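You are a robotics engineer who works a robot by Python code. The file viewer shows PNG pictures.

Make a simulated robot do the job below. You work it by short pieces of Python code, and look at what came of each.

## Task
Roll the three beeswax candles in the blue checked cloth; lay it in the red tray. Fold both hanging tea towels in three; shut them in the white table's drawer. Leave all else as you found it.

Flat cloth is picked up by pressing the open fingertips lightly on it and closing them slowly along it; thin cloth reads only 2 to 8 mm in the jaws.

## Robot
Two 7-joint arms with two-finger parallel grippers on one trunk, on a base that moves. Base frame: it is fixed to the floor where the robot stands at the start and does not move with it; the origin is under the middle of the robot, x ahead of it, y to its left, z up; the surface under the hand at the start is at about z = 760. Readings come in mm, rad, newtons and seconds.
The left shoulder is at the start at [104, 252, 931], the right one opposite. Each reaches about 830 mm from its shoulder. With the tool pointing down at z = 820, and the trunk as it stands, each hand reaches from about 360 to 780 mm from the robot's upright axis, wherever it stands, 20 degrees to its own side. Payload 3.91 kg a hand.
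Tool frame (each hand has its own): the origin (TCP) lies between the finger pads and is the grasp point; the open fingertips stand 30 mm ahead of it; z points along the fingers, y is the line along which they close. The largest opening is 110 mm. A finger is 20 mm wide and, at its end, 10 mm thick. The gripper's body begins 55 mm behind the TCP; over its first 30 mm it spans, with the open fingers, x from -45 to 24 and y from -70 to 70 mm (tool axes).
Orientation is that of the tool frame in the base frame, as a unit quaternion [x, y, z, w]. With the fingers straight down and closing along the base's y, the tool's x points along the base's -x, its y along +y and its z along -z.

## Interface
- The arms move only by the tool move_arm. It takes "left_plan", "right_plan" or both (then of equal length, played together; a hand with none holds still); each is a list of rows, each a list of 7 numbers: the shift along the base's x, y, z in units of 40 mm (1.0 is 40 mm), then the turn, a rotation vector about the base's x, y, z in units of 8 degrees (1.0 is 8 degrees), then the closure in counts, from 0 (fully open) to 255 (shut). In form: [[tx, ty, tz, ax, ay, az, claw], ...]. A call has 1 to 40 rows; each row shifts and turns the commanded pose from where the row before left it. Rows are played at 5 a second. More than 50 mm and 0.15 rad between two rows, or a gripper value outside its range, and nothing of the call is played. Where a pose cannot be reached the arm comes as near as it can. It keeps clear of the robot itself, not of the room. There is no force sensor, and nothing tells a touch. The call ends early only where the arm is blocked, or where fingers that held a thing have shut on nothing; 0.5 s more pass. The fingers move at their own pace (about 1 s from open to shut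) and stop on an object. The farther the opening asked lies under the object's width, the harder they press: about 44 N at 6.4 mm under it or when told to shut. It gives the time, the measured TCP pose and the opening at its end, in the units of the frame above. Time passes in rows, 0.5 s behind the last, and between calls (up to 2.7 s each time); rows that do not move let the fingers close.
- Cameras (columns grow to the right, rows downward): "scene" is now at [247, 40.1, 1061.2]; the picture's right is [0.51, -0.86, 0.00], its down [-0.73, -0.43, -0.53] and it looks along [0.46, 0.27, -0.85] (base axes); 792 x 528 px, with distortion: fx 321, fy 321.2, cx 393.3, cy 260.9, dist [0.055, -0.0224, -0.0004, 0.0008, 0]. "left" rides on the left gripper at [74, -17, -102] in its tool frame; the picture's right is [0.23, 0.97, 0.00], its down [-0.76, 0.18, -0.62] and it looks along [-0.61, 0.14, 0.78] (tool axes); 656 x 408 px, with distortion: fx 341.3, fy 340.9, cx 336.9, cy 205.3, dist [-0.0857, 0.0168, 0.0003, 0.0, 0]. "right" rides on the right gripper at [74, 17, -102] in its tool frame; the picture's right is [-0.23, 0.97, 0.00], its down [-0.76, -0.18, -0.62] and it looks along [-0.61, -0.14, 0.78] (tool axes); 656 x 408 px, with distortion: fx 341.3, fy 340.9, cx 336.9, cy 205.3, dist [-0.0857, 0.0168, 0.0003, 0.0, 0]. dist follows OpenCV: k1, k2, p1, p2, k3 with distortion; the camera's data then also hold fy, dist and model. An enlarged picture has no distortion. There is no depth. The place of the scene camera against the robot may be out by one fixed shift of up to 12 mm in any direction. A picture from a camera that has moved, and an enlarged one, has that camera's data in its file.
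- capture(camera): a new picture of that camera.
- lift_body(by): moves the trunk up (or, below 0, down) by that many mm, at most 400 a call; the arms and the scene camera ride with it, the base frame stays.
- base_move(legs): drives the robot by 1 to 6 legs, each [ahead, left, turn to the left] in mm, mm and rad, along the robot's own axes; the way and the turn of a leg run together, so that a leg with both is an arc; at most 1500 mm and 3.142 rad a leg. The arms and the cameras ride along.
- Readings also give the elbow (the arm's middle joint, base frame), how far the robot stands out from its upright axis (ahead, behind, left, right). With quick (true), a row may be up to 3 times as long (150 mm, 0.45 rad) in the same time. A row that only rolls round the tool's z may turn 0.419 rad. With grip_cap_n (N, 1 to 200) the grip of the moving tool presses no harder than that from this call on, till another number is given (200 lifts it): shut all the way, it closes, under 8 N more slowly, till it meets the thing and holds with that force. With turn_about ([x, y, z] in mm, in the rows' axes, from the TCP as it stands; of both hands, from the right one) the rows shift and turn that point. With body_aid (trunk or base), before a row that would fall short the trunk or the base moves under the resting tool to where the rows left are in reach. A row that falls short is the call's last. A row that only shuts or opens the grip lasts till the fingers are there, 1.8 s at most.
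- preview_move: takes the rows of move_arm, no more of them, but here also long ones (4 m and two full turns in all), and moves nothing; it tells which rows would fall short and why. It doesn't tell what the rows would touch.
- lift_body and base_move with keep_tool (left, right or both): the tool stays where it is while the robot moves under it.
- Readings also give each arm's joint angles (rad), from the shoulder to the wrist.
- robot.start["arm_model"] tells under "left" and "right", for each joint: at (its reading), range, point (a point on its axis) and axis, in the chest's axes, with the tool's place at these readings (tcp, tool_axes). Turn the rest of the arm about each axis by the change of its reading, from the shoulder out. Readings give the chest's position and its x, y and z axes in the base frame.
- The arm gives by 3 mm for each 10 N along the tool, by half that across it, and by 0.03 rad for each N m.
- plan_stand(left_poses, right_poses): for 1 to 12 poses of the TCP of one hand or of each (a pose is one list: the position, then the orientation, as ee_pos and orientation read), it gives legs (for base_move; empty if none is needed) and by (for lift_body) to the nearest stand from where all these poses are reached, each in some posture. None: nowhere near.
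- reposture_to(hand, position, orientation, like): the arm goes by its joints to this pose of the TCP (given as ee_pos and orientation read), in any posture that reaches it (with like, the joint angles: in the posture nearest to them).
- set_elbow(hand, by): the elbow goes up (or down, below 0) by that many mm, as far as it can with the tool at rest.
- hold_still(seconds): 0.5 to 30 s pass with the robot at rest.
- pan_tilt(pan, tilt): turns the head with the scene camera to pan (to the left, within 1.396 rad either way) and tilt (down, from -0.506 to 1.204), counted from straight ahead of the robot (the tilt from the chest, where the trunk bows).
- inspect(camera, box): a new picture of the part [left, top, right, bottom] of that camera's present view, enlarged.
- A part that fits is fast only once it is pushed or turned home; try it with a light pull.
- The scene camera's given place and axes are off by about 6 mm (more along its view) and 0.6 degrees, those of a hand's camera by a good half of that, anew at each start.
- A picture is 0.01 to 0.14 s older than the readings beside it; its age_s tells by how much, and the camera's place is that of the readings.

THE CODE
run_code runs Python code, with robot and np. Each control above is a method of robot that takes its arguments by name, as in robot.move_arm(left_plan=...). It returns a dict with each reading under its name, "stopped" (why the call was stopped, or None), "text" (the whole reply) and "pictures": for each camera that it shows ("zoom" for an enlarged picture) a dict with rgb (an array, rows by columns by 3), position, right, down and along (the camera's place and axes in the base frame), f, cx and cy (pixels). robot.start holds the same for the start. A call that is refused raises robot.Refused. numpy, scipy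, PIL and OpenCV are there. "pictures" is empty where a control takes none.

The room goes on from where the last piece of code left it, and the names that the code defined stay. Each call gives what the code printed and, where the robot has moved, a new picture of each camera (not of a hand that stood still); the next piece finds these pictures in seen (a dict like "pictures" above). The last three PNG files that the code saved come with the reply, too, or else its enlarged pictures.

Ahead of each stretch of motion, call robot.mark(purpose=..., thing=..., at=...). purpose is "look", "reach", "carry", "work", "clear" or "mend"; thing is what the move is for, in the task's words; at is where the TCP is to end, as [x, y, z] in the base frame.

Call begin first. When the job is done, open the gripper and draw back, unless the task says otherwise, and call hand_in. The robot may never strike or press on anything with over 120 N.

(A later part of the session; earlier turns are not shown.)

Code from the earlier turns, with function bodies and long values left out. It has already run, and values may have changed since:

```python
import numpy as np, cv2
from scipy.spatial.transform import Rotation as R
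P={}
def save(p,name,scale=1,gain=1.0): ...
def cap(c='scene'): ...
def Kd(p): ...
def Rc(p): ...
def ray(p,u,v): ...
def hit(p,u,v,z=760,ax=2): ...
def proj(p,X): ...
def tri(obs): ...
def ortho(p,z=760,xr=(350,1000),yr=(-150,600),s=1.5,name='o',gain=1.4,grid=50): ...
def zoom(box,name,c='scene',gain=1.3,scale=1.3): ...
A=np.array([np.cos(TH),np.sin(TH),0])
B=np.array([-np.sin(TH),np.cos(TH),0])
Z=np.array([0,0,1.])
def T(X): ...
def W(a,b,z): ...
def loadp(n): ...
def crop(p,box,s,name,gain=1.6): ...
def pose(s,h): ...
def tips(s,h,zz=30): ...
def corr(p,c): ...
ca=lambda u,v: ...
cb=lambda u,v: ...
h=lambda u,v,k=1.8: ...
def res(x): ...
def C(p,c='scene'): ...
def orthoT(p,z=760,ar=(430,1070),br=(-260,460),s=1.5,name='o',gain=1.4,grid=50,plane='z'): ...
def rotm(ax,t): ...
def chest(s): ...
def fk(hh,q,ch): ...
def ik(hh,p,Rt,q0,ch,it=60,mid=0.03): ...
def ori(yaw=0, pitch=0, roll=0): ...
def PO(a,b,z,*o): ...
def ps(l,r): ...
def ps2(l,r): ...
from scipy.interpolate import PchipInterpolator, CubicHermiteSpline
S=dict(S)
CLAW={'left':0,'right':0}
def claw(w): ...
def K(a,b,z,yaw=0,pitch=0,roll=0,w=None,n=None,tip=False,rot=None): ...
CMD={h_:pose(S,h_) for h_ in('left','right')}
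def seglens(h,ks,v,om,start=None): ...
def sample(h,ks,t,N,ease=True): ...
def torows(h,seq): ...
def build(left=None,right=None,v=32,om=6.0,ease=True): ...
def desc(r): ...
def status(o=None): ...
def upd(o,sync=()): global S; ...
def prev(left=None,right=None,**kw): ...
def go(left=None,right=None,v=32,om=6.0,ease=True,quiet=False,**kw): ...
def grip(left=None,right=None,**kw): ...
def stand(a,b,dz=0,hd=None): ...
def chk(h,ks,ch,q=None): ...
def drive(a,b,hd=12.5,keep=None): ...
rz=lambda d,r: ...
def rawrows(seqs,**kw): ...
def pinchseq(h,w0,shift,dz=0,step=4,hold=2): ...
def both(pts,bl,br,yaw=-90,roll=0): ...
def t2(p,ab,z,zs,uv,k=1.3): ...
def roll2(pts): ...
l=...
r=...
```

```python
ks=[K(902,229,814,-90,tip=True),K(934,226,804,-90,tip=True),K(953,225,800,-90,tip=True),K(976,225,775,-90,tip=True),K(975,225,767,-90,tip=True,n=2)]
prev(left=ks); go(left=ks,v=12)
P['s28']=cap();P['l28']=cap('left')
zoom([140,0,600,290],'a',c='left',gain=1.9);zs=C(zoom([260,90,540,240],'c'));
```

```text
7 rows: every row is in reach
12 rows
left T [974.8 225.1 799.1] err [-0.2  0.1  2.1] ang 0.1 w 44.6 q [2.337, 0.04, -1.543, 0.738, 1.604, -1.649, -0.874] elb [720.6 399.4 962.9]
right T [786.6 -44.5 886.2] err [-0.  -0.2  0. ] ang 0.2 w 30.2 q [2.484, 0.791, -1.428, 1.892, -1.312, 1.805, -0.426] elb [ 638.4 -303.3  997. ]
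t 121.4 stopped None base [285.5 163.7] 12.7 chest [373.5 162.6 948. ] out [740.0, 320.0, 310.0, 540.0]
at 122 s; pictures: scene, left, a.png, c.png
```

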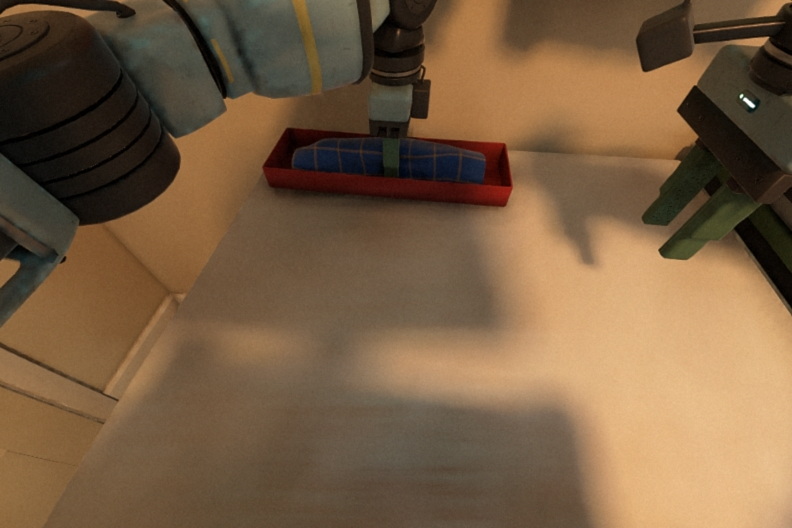

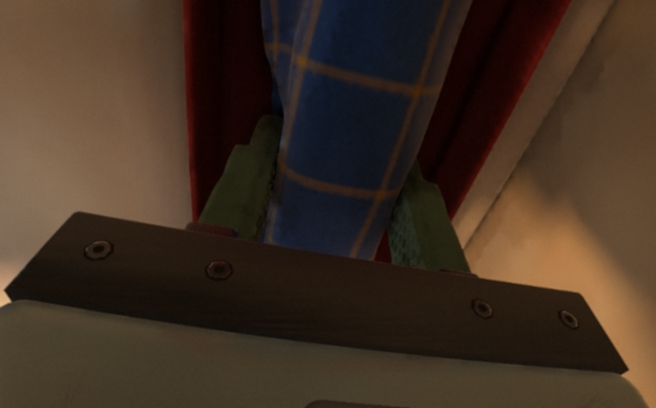

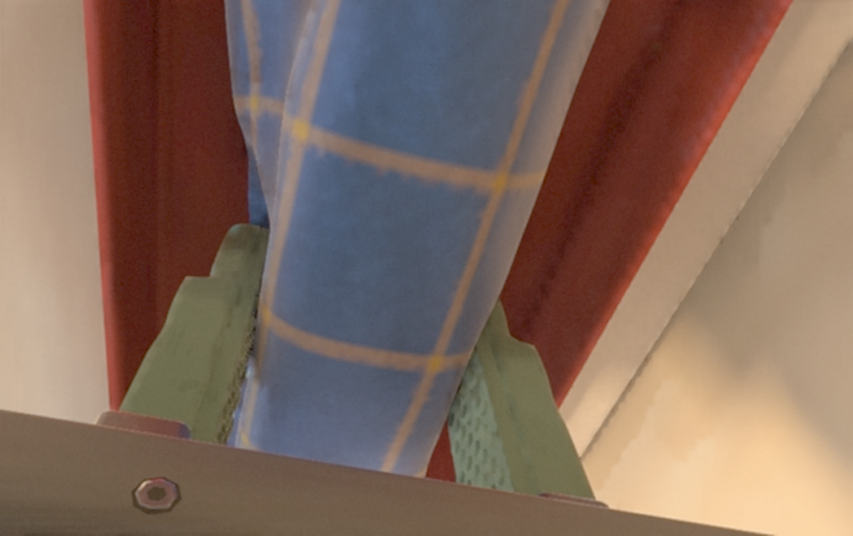

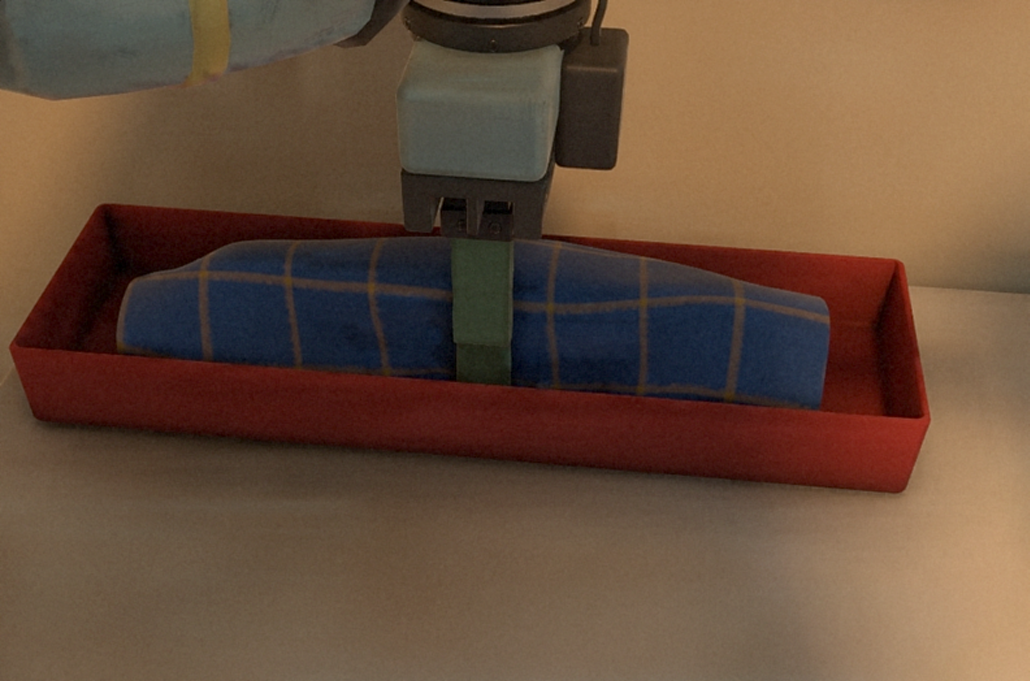

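```python
robot.mark(purpose='clear',thing='rolled cloth in the red tray',at=list(W(940,235,890)))
go(left=[K(973,225,769,-90,tip=True,w=52,n=2),K(969,225,769.5,-90,tip=True,w=65,n=2),K(968,226,800,-90,tip=True,n=3),K(962,232,835,-90,4,tip=True,n=2),K(945,250,865,-90,12,tip=True,n=2)])
P['s29']=cap();P['l29']=cap('left')
orthoT(C(P['l29'],'left'),z=778,ar=(880,1060),br=(40,400),s=3,name='a',grid=20,gain=1.8);zs=C(zoom([260,90,540,240],'c'));
```

```text
11 rows
left T [938.9 249.7 894.5] err [ 0.1 -0.3  0.2] ang 0.2 w 65.5 q [2.51, 0.288, -1.534, 1.237, 1.597, -1.632, -0.623] elb [ 705.   481.8 1019.1]
right T [786.9 -44.8 885.9] err [ 0.2 -0.5 -0.3] ang 0.0 w 30.2 q [2.482, 0.791, -1.428, 1.892, -1.314, 1.805, -0.426] elb [ 638.2 -304.3  997. ]
t 124.9 stopped None base [285.5 163.7] 12.7 chest [373.6 162.6 948.5] out [700.0, 320.0, 380.0, 540.0]
at 125 s; pictures: scene, left, a.png, c.png
```

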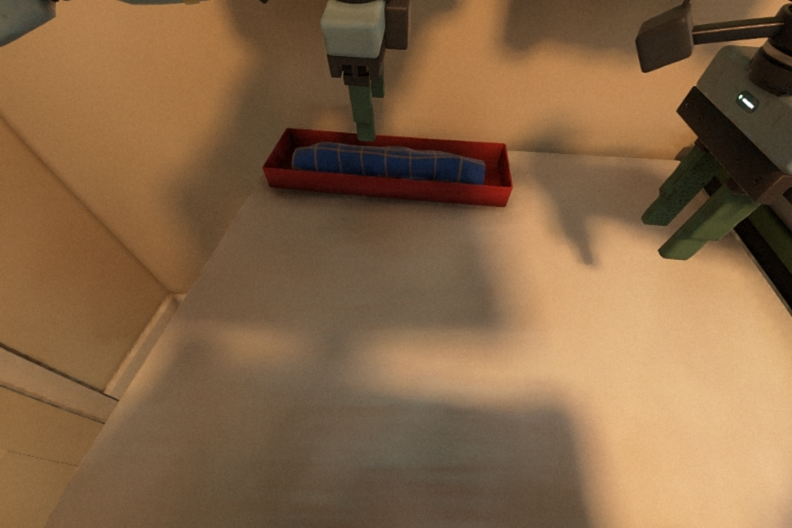

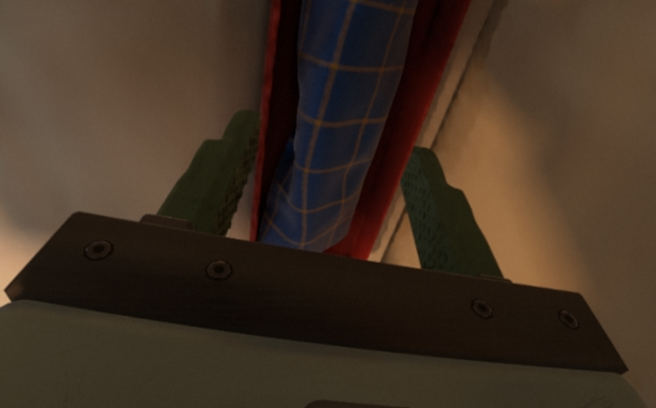

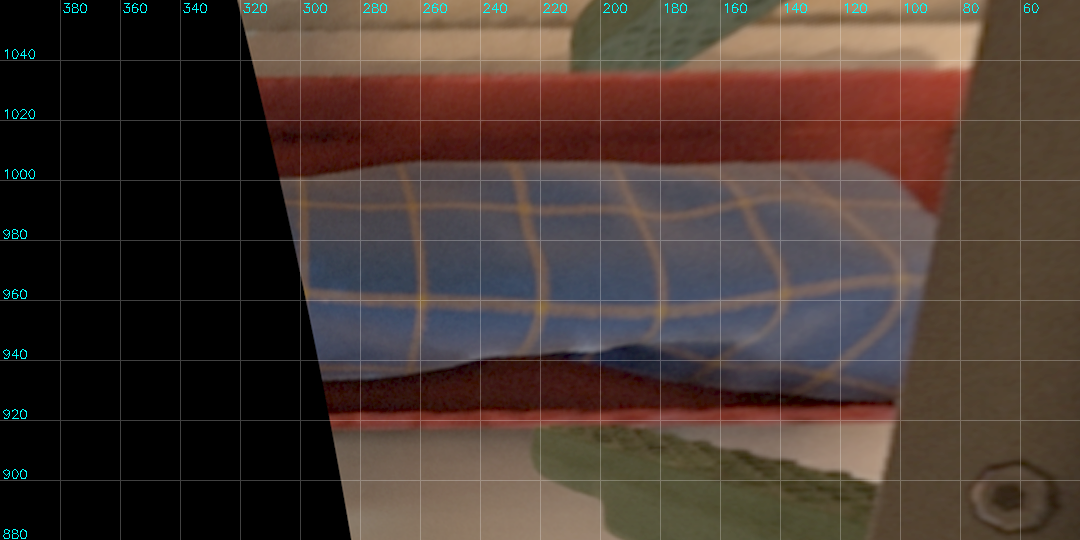

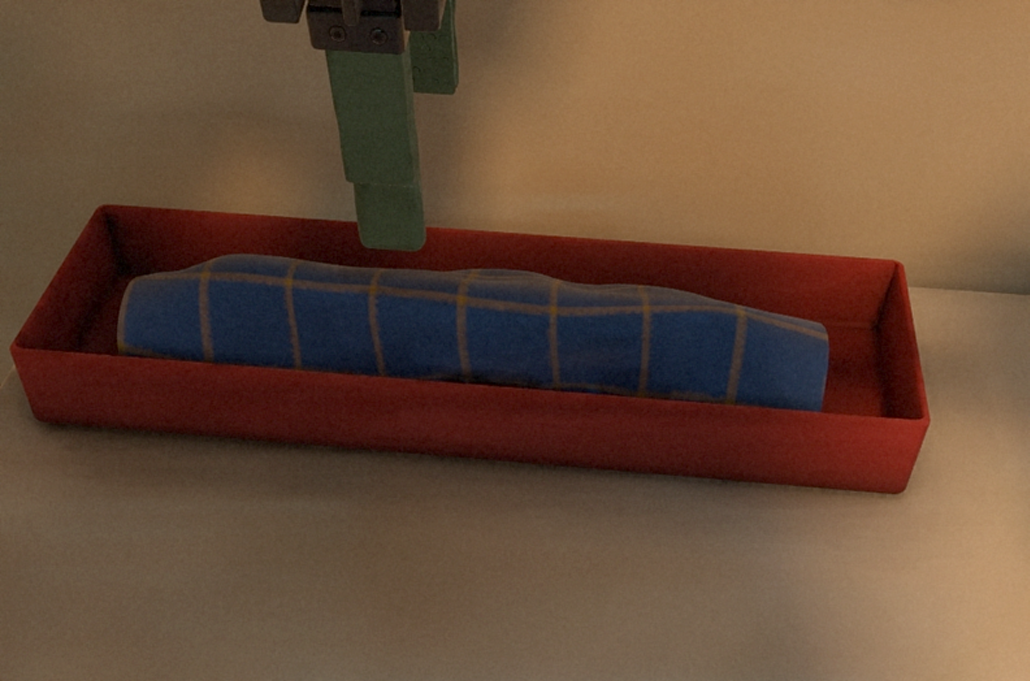

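```python
robot.mark(purpose='look',thing='hanging tea towels',at=list(CMD['left'][0]))
upd(robot.pan_tilt(pan=0.0,tilt=0.15))
P['s30']=cap(); save(P['s30'],'a',1.5,1.3)
```

```text
at 127 s; pictures: scene, a.png
```

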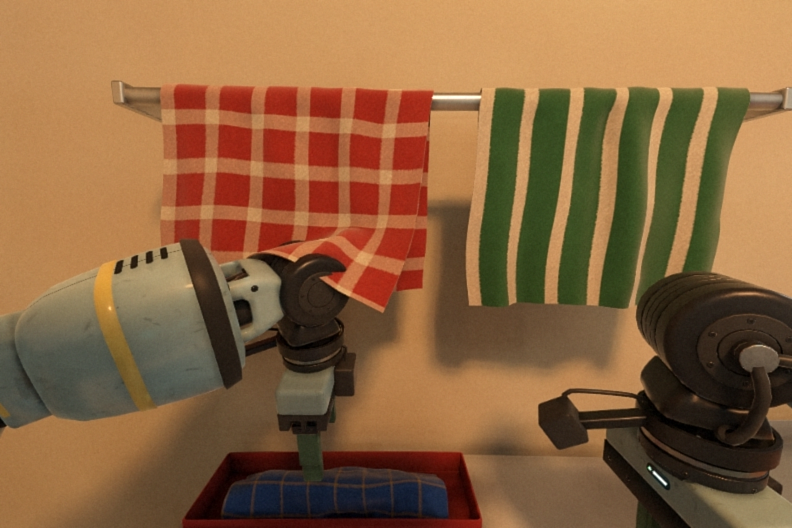

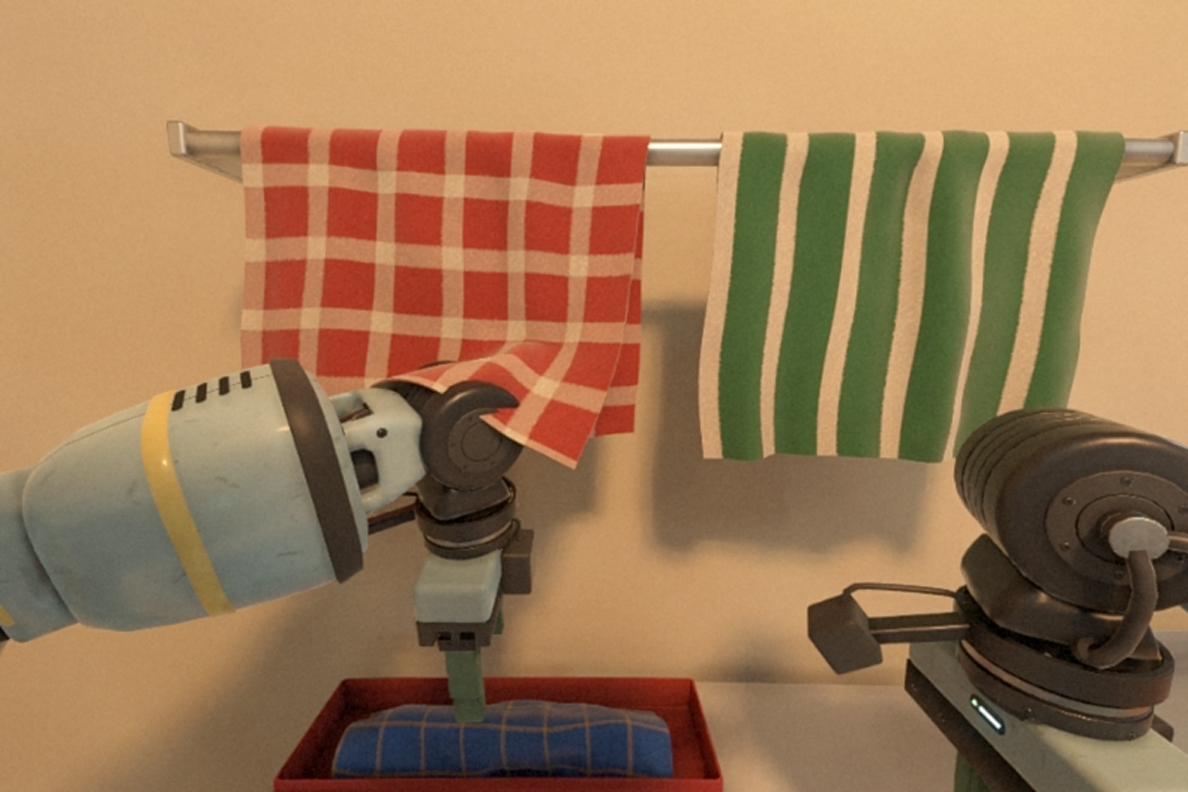

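```python
za=C(zoom([100,60,480,320],'a')); zb=C(zoom([430,60,792,320],'b'))
P['z30a']=za;P['z30b']=zb
```

```text
at 129 s; pictures: a.png, b.png
```

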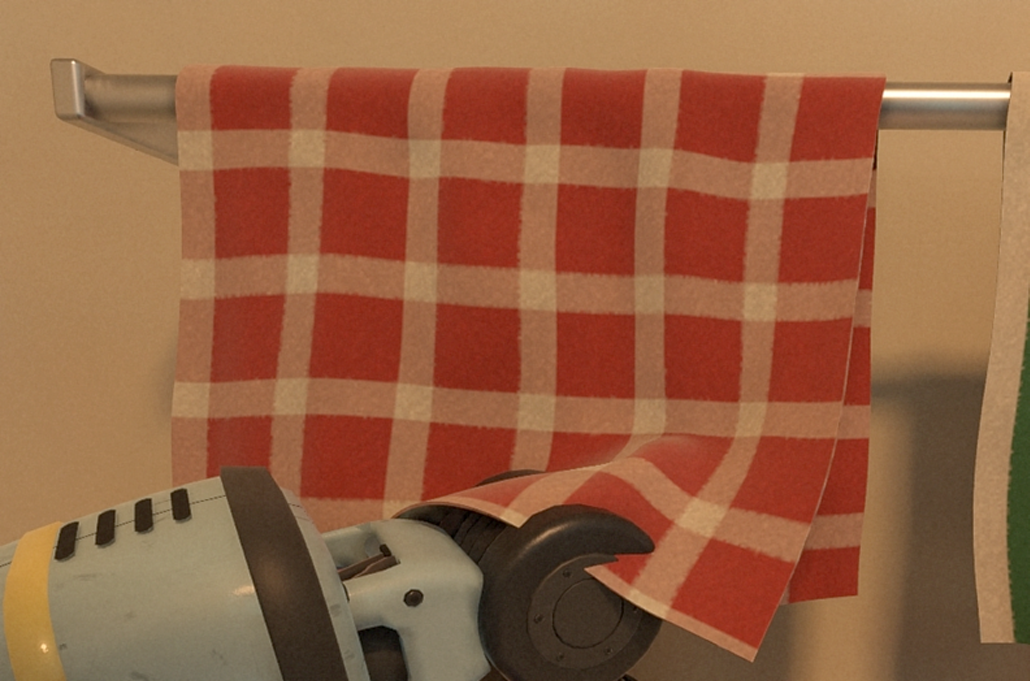

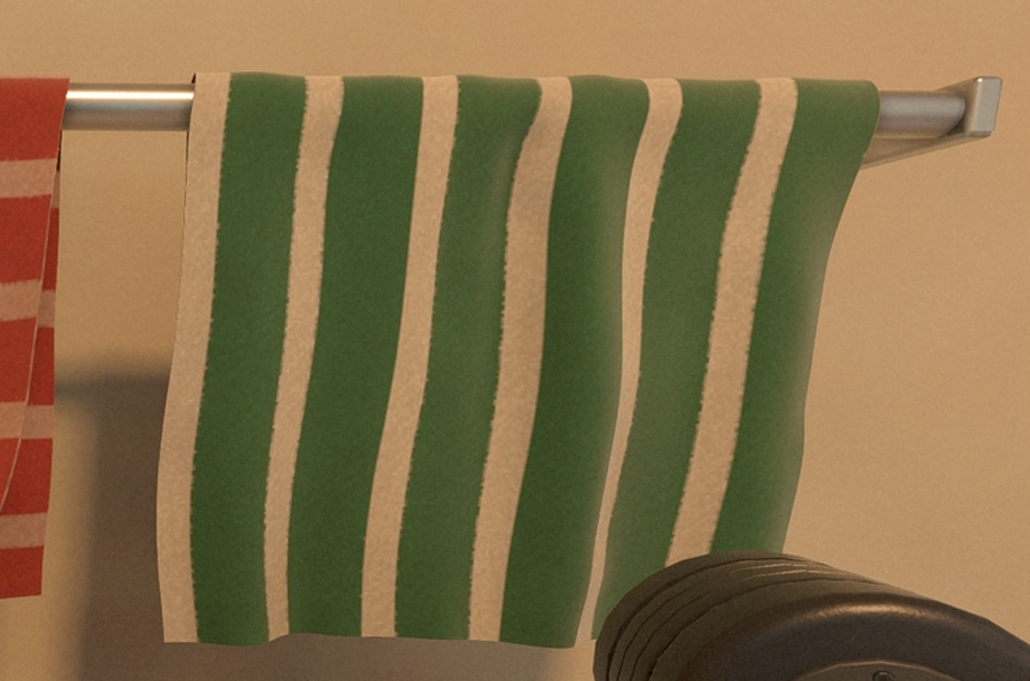

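```python
z3a,z3b=C(P['z3a']),C(P['z3b'])
def t3(n,p,u,q,v,k=1.3):
    X,e=tri([(p,u[0]/k,u[1]/k),(q,v[0]/k,v[1]/k)]); print(n,T(X),e); return X
t3('rail L cap',z3a,(57,112),za,(63,90)); t3('rail R cap',z3b,(955,101),zb,(988,108))
t3('red top R',z3a,(817,84),za,(885,78))
t3('red r1c6',z3a,(704,188),za,(769,181));t3('red r2c6',z3a,(700,308),za,(760,302));t3('red r3c1',z3a,(173,404),za,(190,400));t3('red r3c2',z3a,(268,402),za,(290,397));t3('red r1c1',z3a,(177,168),za,(195,150))
t3('red back corner',z3a,(813,613),za,(858,596))
t3('green BL',z3b,(141,653),zb,(163,642));t3('green b2',z3b,(174,653),zb,(197,642));t3('green b3',z3b,(346,649),zb,(362,637));t3('green b4',z3b,(456,654),zb,(469,640));t3('green b5',z3b,(567,661),zb,(575,647))
t3('green top',z3b,(184,78),zb,(230,73));t3('green top',z3b,(755,73),zb,(795,78))
```

```text
rail L cap [ 932.5  437.3 1269.1] [1.4, 1.6]
rail R cap [ 948.1 -252.8 1270.3] [1.1, 1.1]
red top R [ 944.7  117.8 1279.3] [0.5, 0.5]
red r1c6 [ 935.8  163.4 1237.3] [0.7, 0.8]
red r2c6 [ 937.4  166.9 1190. ] [2.6, 2.6]
red r3c1 [ 740.5  266.4 1151.3] [4.6, 7.6]
red r3c2 [1087.7  446.9 1149.5] [2.4, 2.2]
red r1c1 [ 919.6  378.7 1243.9] [0.6, 0.7]
red back corner [ 955.4  124.3 1062.4] [5.3, 5.1]
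green BL [ 948.1   70.2 1045.3] [2.0, 1.9]
green b2 [ 945.9   55.7 1046. ] [2.1, 2.0]
green b3 [ 946.2  -17.  1048.8] [1.8, 1.7]
green b4 [ 944.3  -62.9 1048.2] [2.2, 2.1]
green b5 [ 942.7 -108.4 1046.1] [1.7, 1.6]
green top [ 948.7   52.3 1282.3] [1.3, 1.3]
green top [ 950.5 -176.  1282.2] [1.0, 1.0]
at 129 s; pictures: none, as the robot has not moved
```

```python
robot.mark(purpose='clear',thing='red tea towel resting on the wrist',at=list(W(780,350,865)))
go(left=[K(915,255,835,-90,18,tip=True),K(860,285,825,-90,25,tip=True,w=50),K(790,350,845,-90,35,tip=True,w=40)],v=24)
P['s31']=cap()
robot.mark(purpose='reach',thing='red tea towel',at=list(W(925,375,1040)))
o=robot.lift_body(by=200,keep_tool='both'); upd(o); status(); upd(o,('left','right')); print(o['chest axes'],o['trunk travel left (down, up)'],o['head pan, tilt'])
P['s32']=cap(); print(T(P['s32']['position'])); save(P['s31'],'a',1.3,1.3)
```

```text
9 rows
left T [773.2 350.5 870.4] err [0.4 0.5 0.8] ang 0.3 w 39.2 q [2.583, 0.883, -1.574, 2.367, 1.286, -1.541, -0.089] elb [ 609.7  653.6 1008.9]
right T [786.8 -44.6 886.3] err [ 0.2 -0.2  0.1] ang 0.2 w 30.2 q [2.487, 0.789, -1.426, 1.89, -1.311, 1.806, -0.424] elb [ 638.5 -303.4  996. ]
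t 130.9 stopped None base [285.5 163.7] 12.7 chest [373.9 162.9 946.8] out [550.0, 320.0, 550.0, 540.0]
left T [772.9 349.8 868.4] err [ 0.1 -0.2 -1.2] ang 0.3 w 39.2 q [2.039, 0.81, -1.927, 2.225, 0.703, -1.269, 0.061] elb [ 600.3  637.2 1117. ]
right T [786.6 -44.5 884.5] err [-0.  -0.2 -1.7] ang 0.3 w 30.2 q [2.012, 0.761, -1.689, 1.82, -1.628, 1.442, -0.508] elb [ 614.6 -296.  1117.2]
t 134.5 stopped None base [285.5 163.7] 12.7 chest [ 334.2  162.7 1139. ] out [560.0, 290.0, 540.0, 530.0]
[[0.8661, 0.1954, -0.4601], [-0.2201, 0.9755, 0.0], [0.4488, 0.1013, 0.8879]] [-395.0, 119.0] [0.0, 0.15]
[ 513.9  163.1 1359.8]
at 135 s; pictures: scene, left, a.png
```

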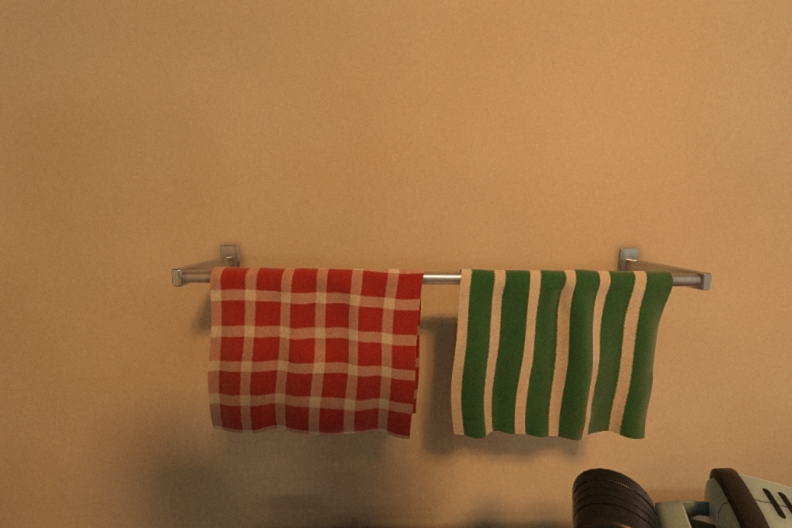

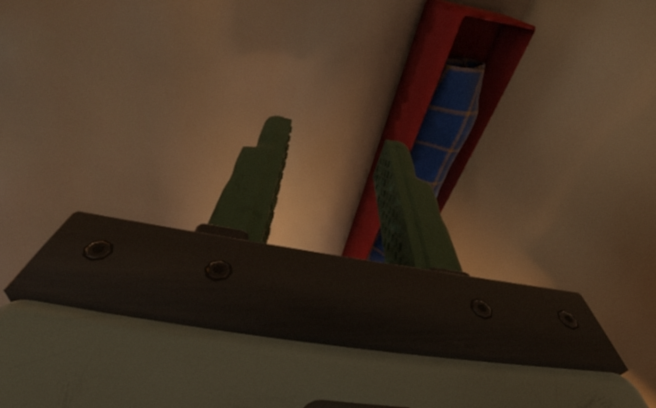

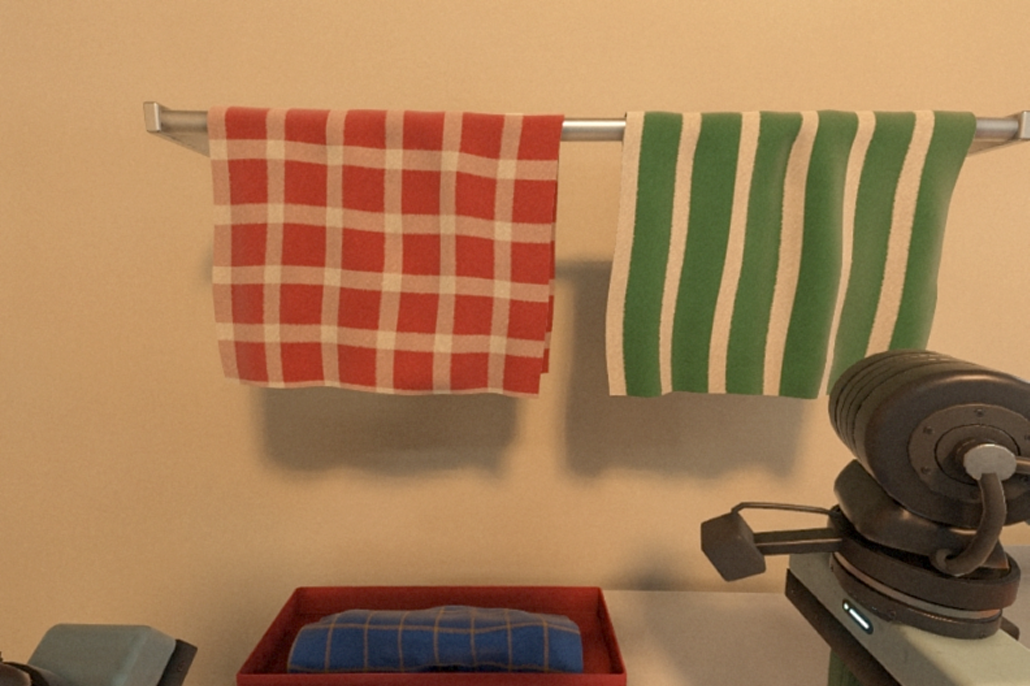

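```python
s31=C(P['s31']); z32a=C(zoom([195,255,445,450],'b')); z32b=C(zoom([440,255,690,450],'c'))
crop(P['s31'],[150,220,450,320],4,'a',1.3)
```

```text
at 135 s; pictures: b.png, c.png, a.png
```

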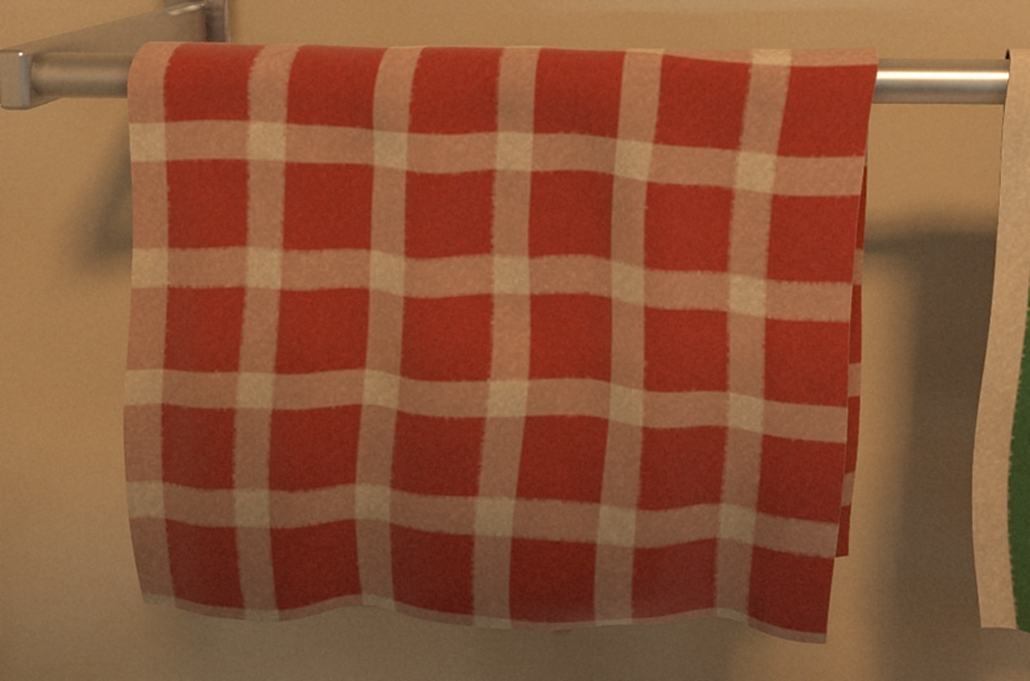

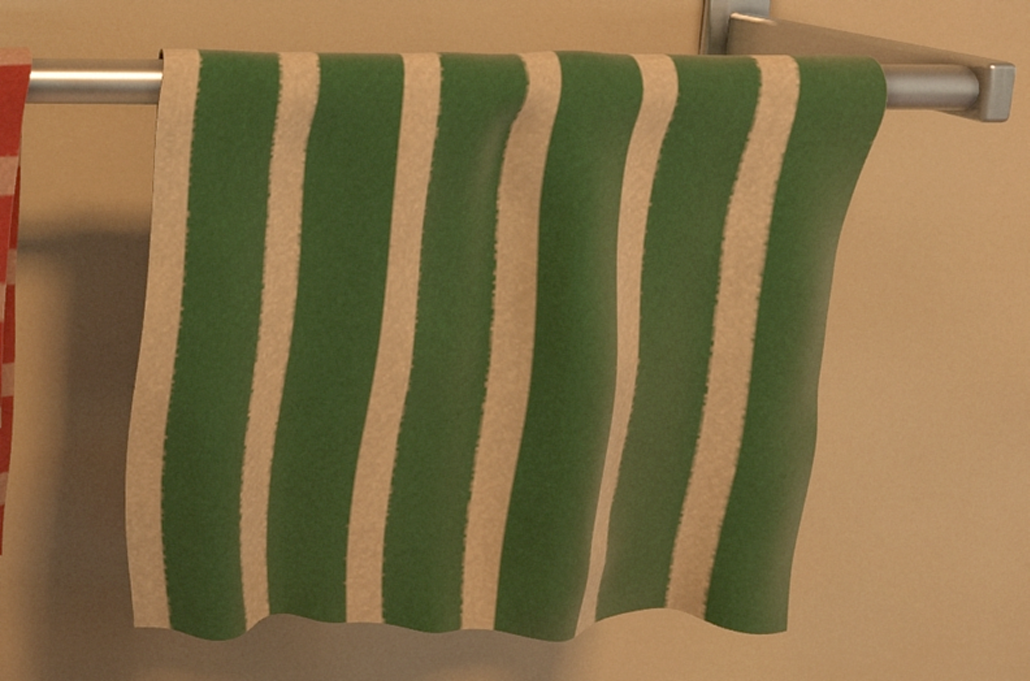

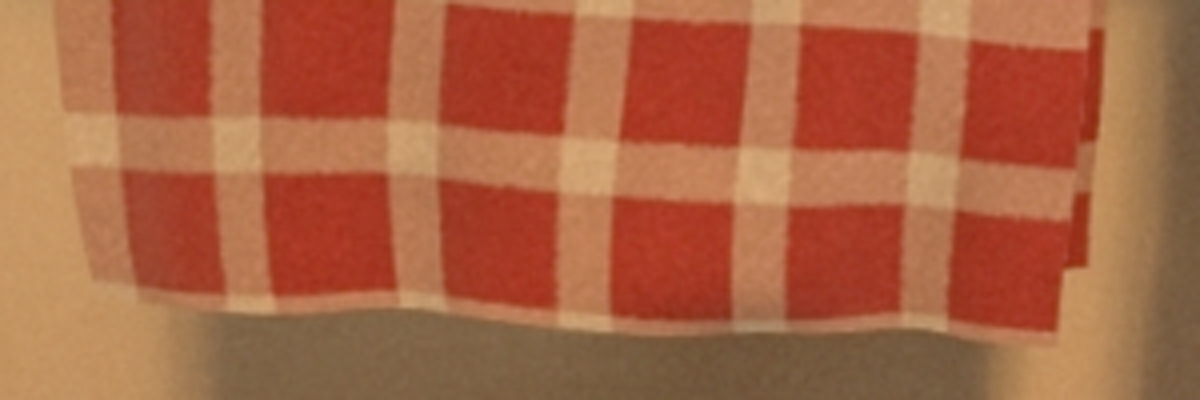

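```python
def t4(n,u,v):
    X,e=tri([(s31,150+u[0]/4-.4,220+u[1]/4-.4),(z32a,v[0]/1.3,v[1]/1.3)]); print(n,T(X),e)
t4('BL',(92,280),(143,603));t4('s2',(250,314),(262,621));t4('s3',(423,308),(377,606));t4('s6',(925,330),(733,617));t4('BR',(1056,345),(826,643));t4('back R',(1087,266),(848,555))
t4('r4c1',(92,140),(146,500));t4('r4c6',(930,182),(737,523))
for n,u,v in [('gBL',(163,642),(134,627)),('g2',(197,642),(171,628)),('g3',(269,640),(246,633)),('g4',(362,637),(347,623))]:
    X,e=tri([(P['z30b'],u[0]/1.3,u[1]/1.3),(z32b,v[0]/1.3,v[1]/1.3)]); print(n,T(X),e)
X,e=tri([(z3b,780/1.3,658/1.3),(z32b,787/1.3,632/1.3)]); print('gBR',T(X),e)
X,e=tri([(z3b,702/1.3,655/1.3),(z32b,706/1.3,621/1.3)]); print('g6',T(X),e)
CH0=chest(S); B0=np.array(S['robot x, y, heading'])
def stand2(a,b,hd=12.5):
    Rz=R.from_rotvec([0,0,np.radians(hd)-B0[2]]).as_matrix()
    return W(a,b,0)+Rz@(CH0[0]-[B0[0],B0[1],0]),Rz@CH0[1]
def seqk(b,yaw,pts): return [K(a,b,z,yaw,p,tip=True) for a,z,p in pts]
near=[(860,950,80),(920,1030,130),(950,1065,135),(850,1100,110),(780,1130,90)]
far=[(560,1130,70),(517,1130,40),(445,1058,30),(600,920,30),(465,775,60)]
ql=chk('left',seqk(370,-90,near),chest(S))
chk('left',seqk(370,-90,far),stand2(-30,240),ql)
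qr=chk('right',seqk(150,90,near),chest(S),[2.0,.6,-1.9,2.0,0.2,-1.0,0])
chk('right',seqk(150,90,far),stand2(-30,240),qr)
```

```text
BL [ 931.   403.  1065.6] [2.4, 5.1]
s2 [ 931.2  358.8 1056.6] [0.0, 0.0]
s3 [ 942.8  316.8 1055.3] [0.2, 0.4]
s6 [ 947.5  172.4 1048.1] [0.3, 0.7]
BR [ 932.   134.9 1048.5] [0.4, 0.8]
back R [ 967.6  123.8 1063. ] [0.1, 0.2]
r4c1 [ 940.5  404.9 1103.3] [1.6, 3.2]
r4c6 [ 943.3  170.8 1092.8] [0.4, 0.8]
gBL [ 942.7   71.  1047.9] [0.2, 0.3]
g2 [ 942.    56.2 1048.2] [0.5, 0.5]
g3 [ 935.1   27.7 1051.4] [0.2, 0.2]
g4 [ 942.2  -15.4 1050.9] [0.3, 0.3]
gBR [ 942.2 -194.2 1048.3] [0.4, 0.4]
g6 [ 947.7 -164.5 1048.5] [1.6, 1.6]
left [830.5 370.  955.2] e 0.0 0.00 [ 1.93  0.88 -1.95  2.26 -0.24 -1.4   0.28] elb [ 580.6  654.4 1090.4]
left [ 897.   370.  1010.7] e 0.0 0.00 [ 1.74  0.68 -1.89  1.69 -1.14 -1.57  0.63] elb [ 611.2  602.3 1035.7]
left [ 928.8  370.  1043.8] e 0.0 0.00 [ 1.75  0.64 -1.8   1.56 -1.19 -1.5   0.68] elb [ 620.4  590.1 1038. ]
left [ 821.8  370.  1089.7] e 0.1 0.00 [ 1.82  0.93 -1.71  2.31 -0.68 -1.47  0.19] elb [ 566.5  664.5 1076.3]
left [ 750.  370. 1130.] e 64.6 0.18 [ 1.66  0.97 -1.16  2.49 -0.05 -1.64 -0.23] elb [ 548.8  675.3 1061.1]
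left [ 531.8  370.  1140.3] e 0.0 0.00 [ 1.85  0.59 -1.09  2.19  0.4  -1.71 -0.37] elb [ 325.3  653.  1085.3]
left [ 497.7  370.  1153. ] e 0.1 0.00 [ 2.    0.5  -0.96  2.    1.02 -1.97 -0.39] elb [ 341.4  627.7 1132. ]
left [ 430.  370. 1084.] e 0.1 0.00 [ 1.96  0.58 -1.06  2.2   1.23 -1.97 -0.14] elb [ 330.1  650.2 1119. ]
left [585. 370. 946.] e 0.0 0.00 [ 1.78  0.52 -1.27  1.69  0.89 -1.52 -0.48] elb [ 331.9  630.  1058.5]
left [439. 370. 790.] e 0.2 0.00 [ 1.31  0.66 -1.64  2.13 -0.26 -1.49  0.08] elb [242.3 672.3 939. ]
right [830.5 150.  955.2] e 0.0 0.00 [ 1.83  0.28 -1.81  1.98 -0.11 -1.72  0.21] elb [ 672.1 -150.6 1052.3]
right [ 897.   150.  1010.7] e 0.1 0.00 [ 1.8   0.15 -1.99  1.43 -0.91 -1.74  0.48] elb [ 672.5 -110.4 1034.5]
right [ 928.8  150.  1043.8] e 0.1 0.00 [ 1.8   0.13 -1.9   1.29 -0.99 -1.64  0.52] elb [ 673.7 -103.8 1037.1]
right [ 821.8  150.  1089.7] e 0.2 0.00 [ 1.83  0.29 -1.69  2.02 -0.61 -1.77  0.  ] elb [ 671.6 -156.  1054.7]
right [ 750.  150. 1130.] e 0.1 0.00 [ 1.61  0.15 -1.25  2.3  -0.4  -1.99 -0.51] elb [ 658.8 -110.5  997. ]
right [ 531.8  150.  1140.3] e 0.0 0.00 [ 1.62  0.3  -0.85  2.13  0.13 -1.84 -0.65] elb [ 339.4  -89.8 1011.3]
right [ 497.7  150.  1153. ] e 0.1 0.00 [ 2.04  0.39 -1.02  1.94  1.   -1.97 -0.33] elb [ 354.4 -115.5 1142.3]
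right [ 430.  150. 1084.] e 0.1 0.00 [ 2.01  0.45 -1.12  2.14  1.21 -1.97 -0.07] elb [ 347.8 -134.5 1129.1]
right [585. 150. 946.] e 0.0 0.00 [ 1.83  0.41 -1.33  1.63  0.9  -1.52 -0.42] elb [ 346.9 -120.1 1067.7]
right [439. 150. 790.] e 0.1 0.00 [ 1.41  0.52 -1.75  2.07 -0.2  -1.58  0.15] elb [ 277.  -153.   944.7]
at 135 s; pictures: none, as the robot has not moved
```

```python
kr=K(885,160,1015,90,125,tip=True); kl=K(885,378,1020,-90,125,tip=True,w=45)
qr=chk('right',[kr],chest(S),[1.8,.2,-1.9,1.6,-0.8,-1.7,0.4])
q0=np.array(S['right_joint angles'])
for t in np.linspace(0,1,9):
    p,Rr,pts,_=fk('right',q0+(qr-q0)*t,chest(S)); print(T(p+Rr@[0,0,30]),'cam',T(p+Rr@[74,17,-102]),'wr',T(pts[5]))
ksl=[K(850,368,915,-90,80,tip=True),kl]
prev(left=ksl,om=7)
```

```text
right [860.4 160.  997.8] e 0.1 0.00 [ 1.71  0.18 -1.9   1.58 -0.95 -1.74  0.33] elb [ 663.  -121.2 1009.4]
[786.4 -44.2 854.2] cam [803.8  30.  986. ] wr [ 787.7  -43.9 1074.2]
[799.2  60.5 843.6] cam [815.3  80.2 993.7] wr [ 787.5  -18.4 1048.5]
[810.6 153.  860.4] cam [ 825.9  114.6 1006.9] wr [ 784.2    7.3 1023.1]
[825.6 222.5 896.6] cam [ 836.   131.7 1018.4] wr [777.9  33.2 998. ]
[845.8 262.4 941.1] cam [ 843.8  133.4 1021.9] wr [768.7  59.  973.7]
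[868.8 271.2 982.2] cam [ 845.8  124.  1013.6] wr [756.6  84.7 950.4]
[ 888.4  252.  1010.8] cam [838.4 109.2 993. ] wr [741.9 110.2 928.3]
[ 896.4  211.6 1021.8] cam [818.9  94.9 962.2] wr [724.6 135.3 907.7]
[ 885.   159.9 1015. ] cam [786.6  85.9 925.4] wr [704.9 159.9 888.8]
14 rows: every row is in reach
at 135 s; pictures: scene
```

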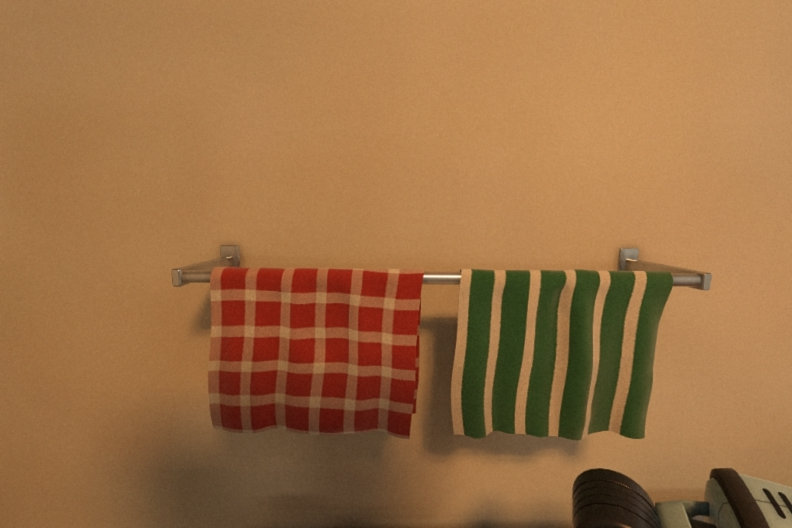

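```python
robot.mark(purpose='reach',thing='red tea towel: hem corners',at=list(W(915,160,1045)))
upd(robot.pan_tilt(pan=0.1,tilt=0.75))
o=robot.reposture_to(hand='right',position=[float(x) for x in kr['p']],orientation=[float(x) for x in kr['r'].as_quat()],like=[float(x) for x in qr]); upd(o); CMD['right']=(kr['p'],kr['r']); status()
go(left=ksl,right=[K(885,160,1015,90,125,tip=True,w=45)],om=7)
P['s33']=cap();P['l33']=cap('left');P['r33']=cap('right')
save(P['l33'],'a',1.6,1.5);save(P['r33'],'b',1.6,1.5)
```

```text
Traceback (most recent call last):
  File "code65", line 4, in <module>
    o=robot.reposture_to(hand='right',position=[float(x) for x in kr['p']],orientation=[float(x) for x in kr['r'].as_quat()],like=[float(x) for x in qr]); upd(o); CMD['right']=(kr['p'],kr['r']); status()
Refused: it found no way there; nothing moved
at 136 s; pictures: scene
```

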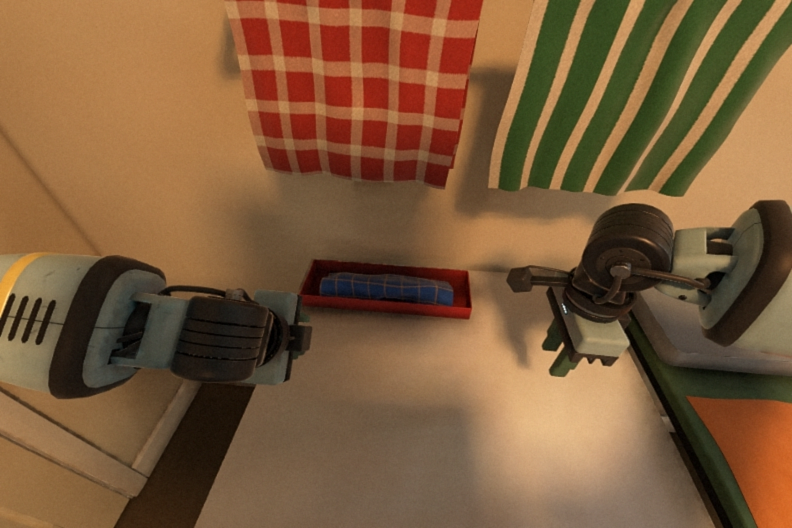

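```python
def jpath(h,q1,n=8,w=None):
    q0=np.array(S[h+'_joint angles']); ks=[]
    for t in np.linspace(0,1,n+1)[1:]:
        p,Rr,_,_=fk(h,q0+(np.array(q1)-q0)*t,chest(S)); ks.append(dict(p=p,r=R.from_matrix(Rr),w=None,n=None))
    ks[-1]['w']=w
    return ks
ksr=jpath('right',qr,w=45); ksr[-1].update(p=kr['p'],r=kr['r'])
print(np.degrees((kr['r']*CMD['right'][1].inv()).magnitude()))
def sample(h,ks,t,N,ease=True):
    p0,r0=CMD[h]; g=CLAW[h]; Ps=[p0];Q=[r0.as_quat()];G=[g]
    for k in ks:
        q=k['r'].as_quat(); Q.append(q if q@Q[-1]>=0 else -q)
        Ps.append(k['p']); g=g if k['w'] is None else claw(k['w']); G.append(g)
    Y=np.c_[np.array(Ps),np.array(Q)]
    t=np.r_[0,np.cumsum(t)]; t=t/t[-1]*N
    d=PchipInterpolator(t,Y).derivative()(t)
    # table-axis pchip for position, plain slopes for the quaternion
    Mx=np.array([A,B,Z]); d[:,:3]=PchipInterpolator(t,Y[:,:3]@Mx.T).derivative()(t)@Mx
    sl=np.diff(Y[:,3:],axis=0)/np.diff(t)[:,None]
    for i in range(1,len(t)-1):
        n0,n1=np.linalg.norm(sl[i-1]),np.linalg.norm(sl[i]); d[i,3:]=(sl[i-1]*n1+sl[i]*n0)/(n0+n1+1e-12)
    k0,k1=(0.45,0.3) if ease else (1,1)
    d[0]=k0*(Y[1]-Y[0])/(t[1]-t[0]); d[-1]=k1*(Y[-1]-Y[-2])/(t[-1]-t[-2])
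    f=CubicHermiteSpline(t,Y,d); tt=np.arange(1,N+1); y=f(tt)
    return [(yy[:3],R.from_quat(yy[3:]),int(round(gg))) for yy,gg in zip(y,np.interp(tt,t,G))]
prev(left=ksl,right=ksr,om=7.5,v=40)
```

```text
179.72344456865207
26 rows: every row is in reach
at 136 s; pictures: scene
```

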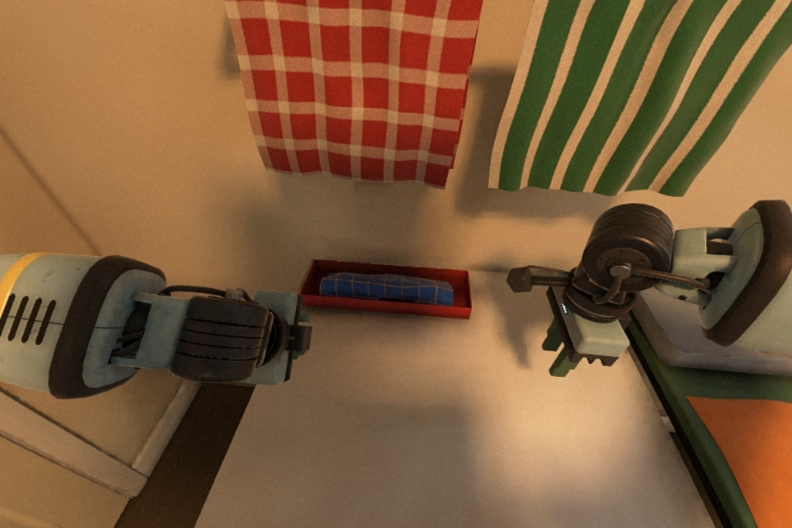

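```python
go(left=ksl,right=ksr,om=7.5,v=40)
P['s33']=cap();P['l33']=cap('left');P['r33']=cap('right')
save(P['l33'],'a',1.6,1.5);save(P['r33'],'b',1.6,1.5)
```

```text
26 rows
left T [ 860.9  378.1 1005.5] err [0.4 0.1 2.7] ang 0.3 w 45.4 q [1.829, 0.735, -2.051, 1.876, -1.051, -1.663, 0.59] elb [ 605.3  618.7 1061. ]
right T [860.7 159.7 998.9] err [ 0.2 -0.3  1.1] ang 0.5 w 44.3 q [0.728, -0.188, -0.579, 1.573, -2.204, -0.62, 0.34] elb [456.6 -10.1 823.9]
t 141.7 stopped None base [285.5 163.7] 12.7 chest [ 333.5  162.6 1140.2] out [620.0, 290.0, 530.0, 320.0]
at 142 s; pictures: scene, right, left, a.png, b.png
```

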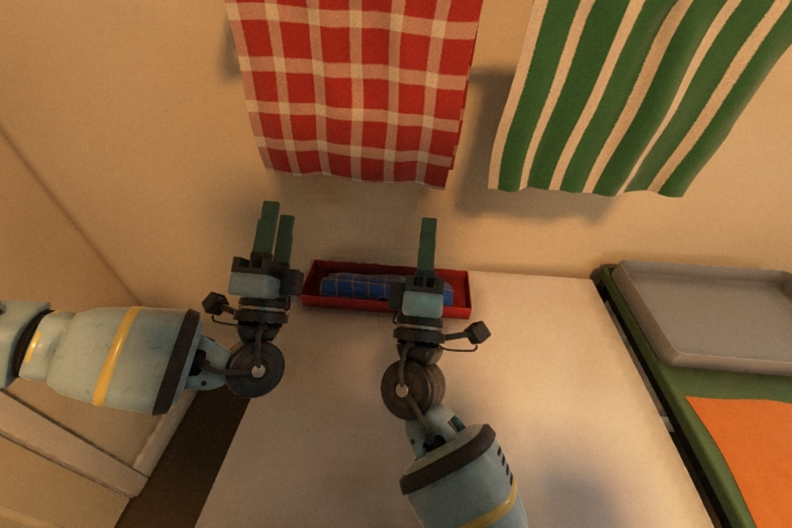

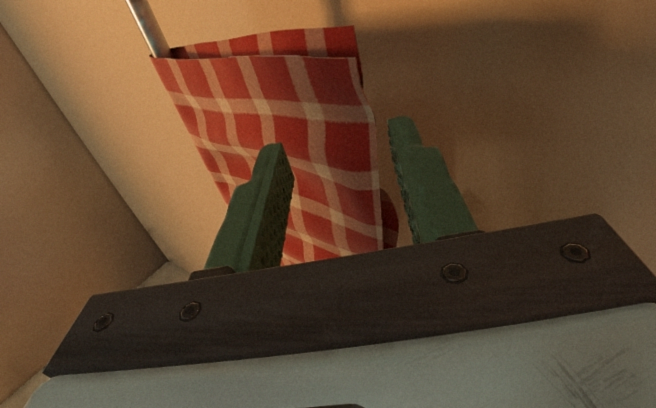

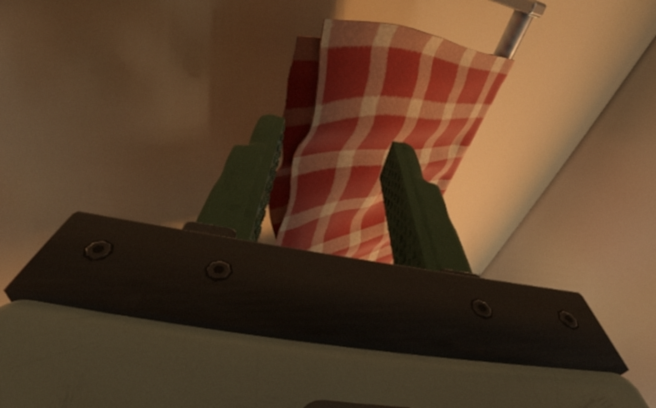

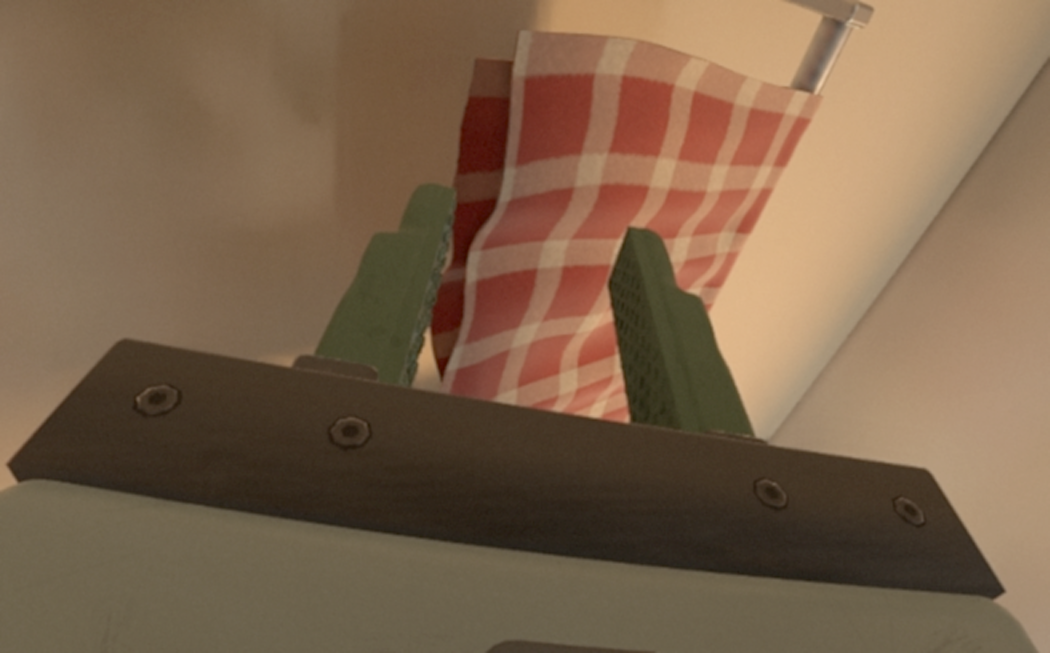

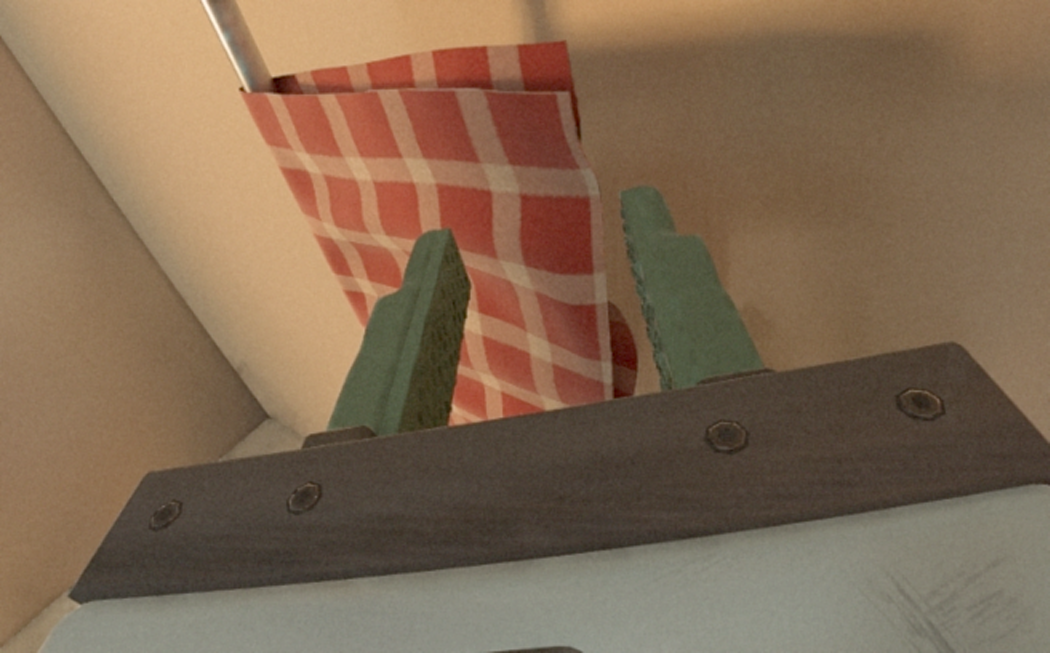

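```python
o=robot.set_elbow(hand='right',by=190); upd(o); status()
P['s34']=cap();P['l34']=cap('left');P['r34']=cap('right')
zl=C(zoom([240,0,400,120],'a',c='left',gain=1.6),'left'); zr=C(zoom([280,10,440,130],'b',c='right',gain=1.6),'right'); zs=C(zoom([240,110,480,270],'c'))
```

```text
left T [ 860.7  377.8 1005.2] err [ 0.2 -0.2  2.4] ang 0.3 w 45.4 q [1.829, 0.735, -2.051, 1.876, -1.051, -1.663, 0.59] elb [ 605.3  618.5 1059.9]
right T [860.3 160.4 999.2] err [-0.1  0.4  1.4] ang 0.5 w 44.3 q [1.712, 0.176, -1.908, 1.571, -0.946, -1.752, 0.342] elb [ 663.2 -118.3 1012. ]
t 144.4 stopped None base [285.5 163.7] 12.7 chest [ 333.5  162.5 1140.3] out [620.0, 290.0, 530.0, 350.0]
at 144 s; pictures: scene, a.png, b.png, c.png
```

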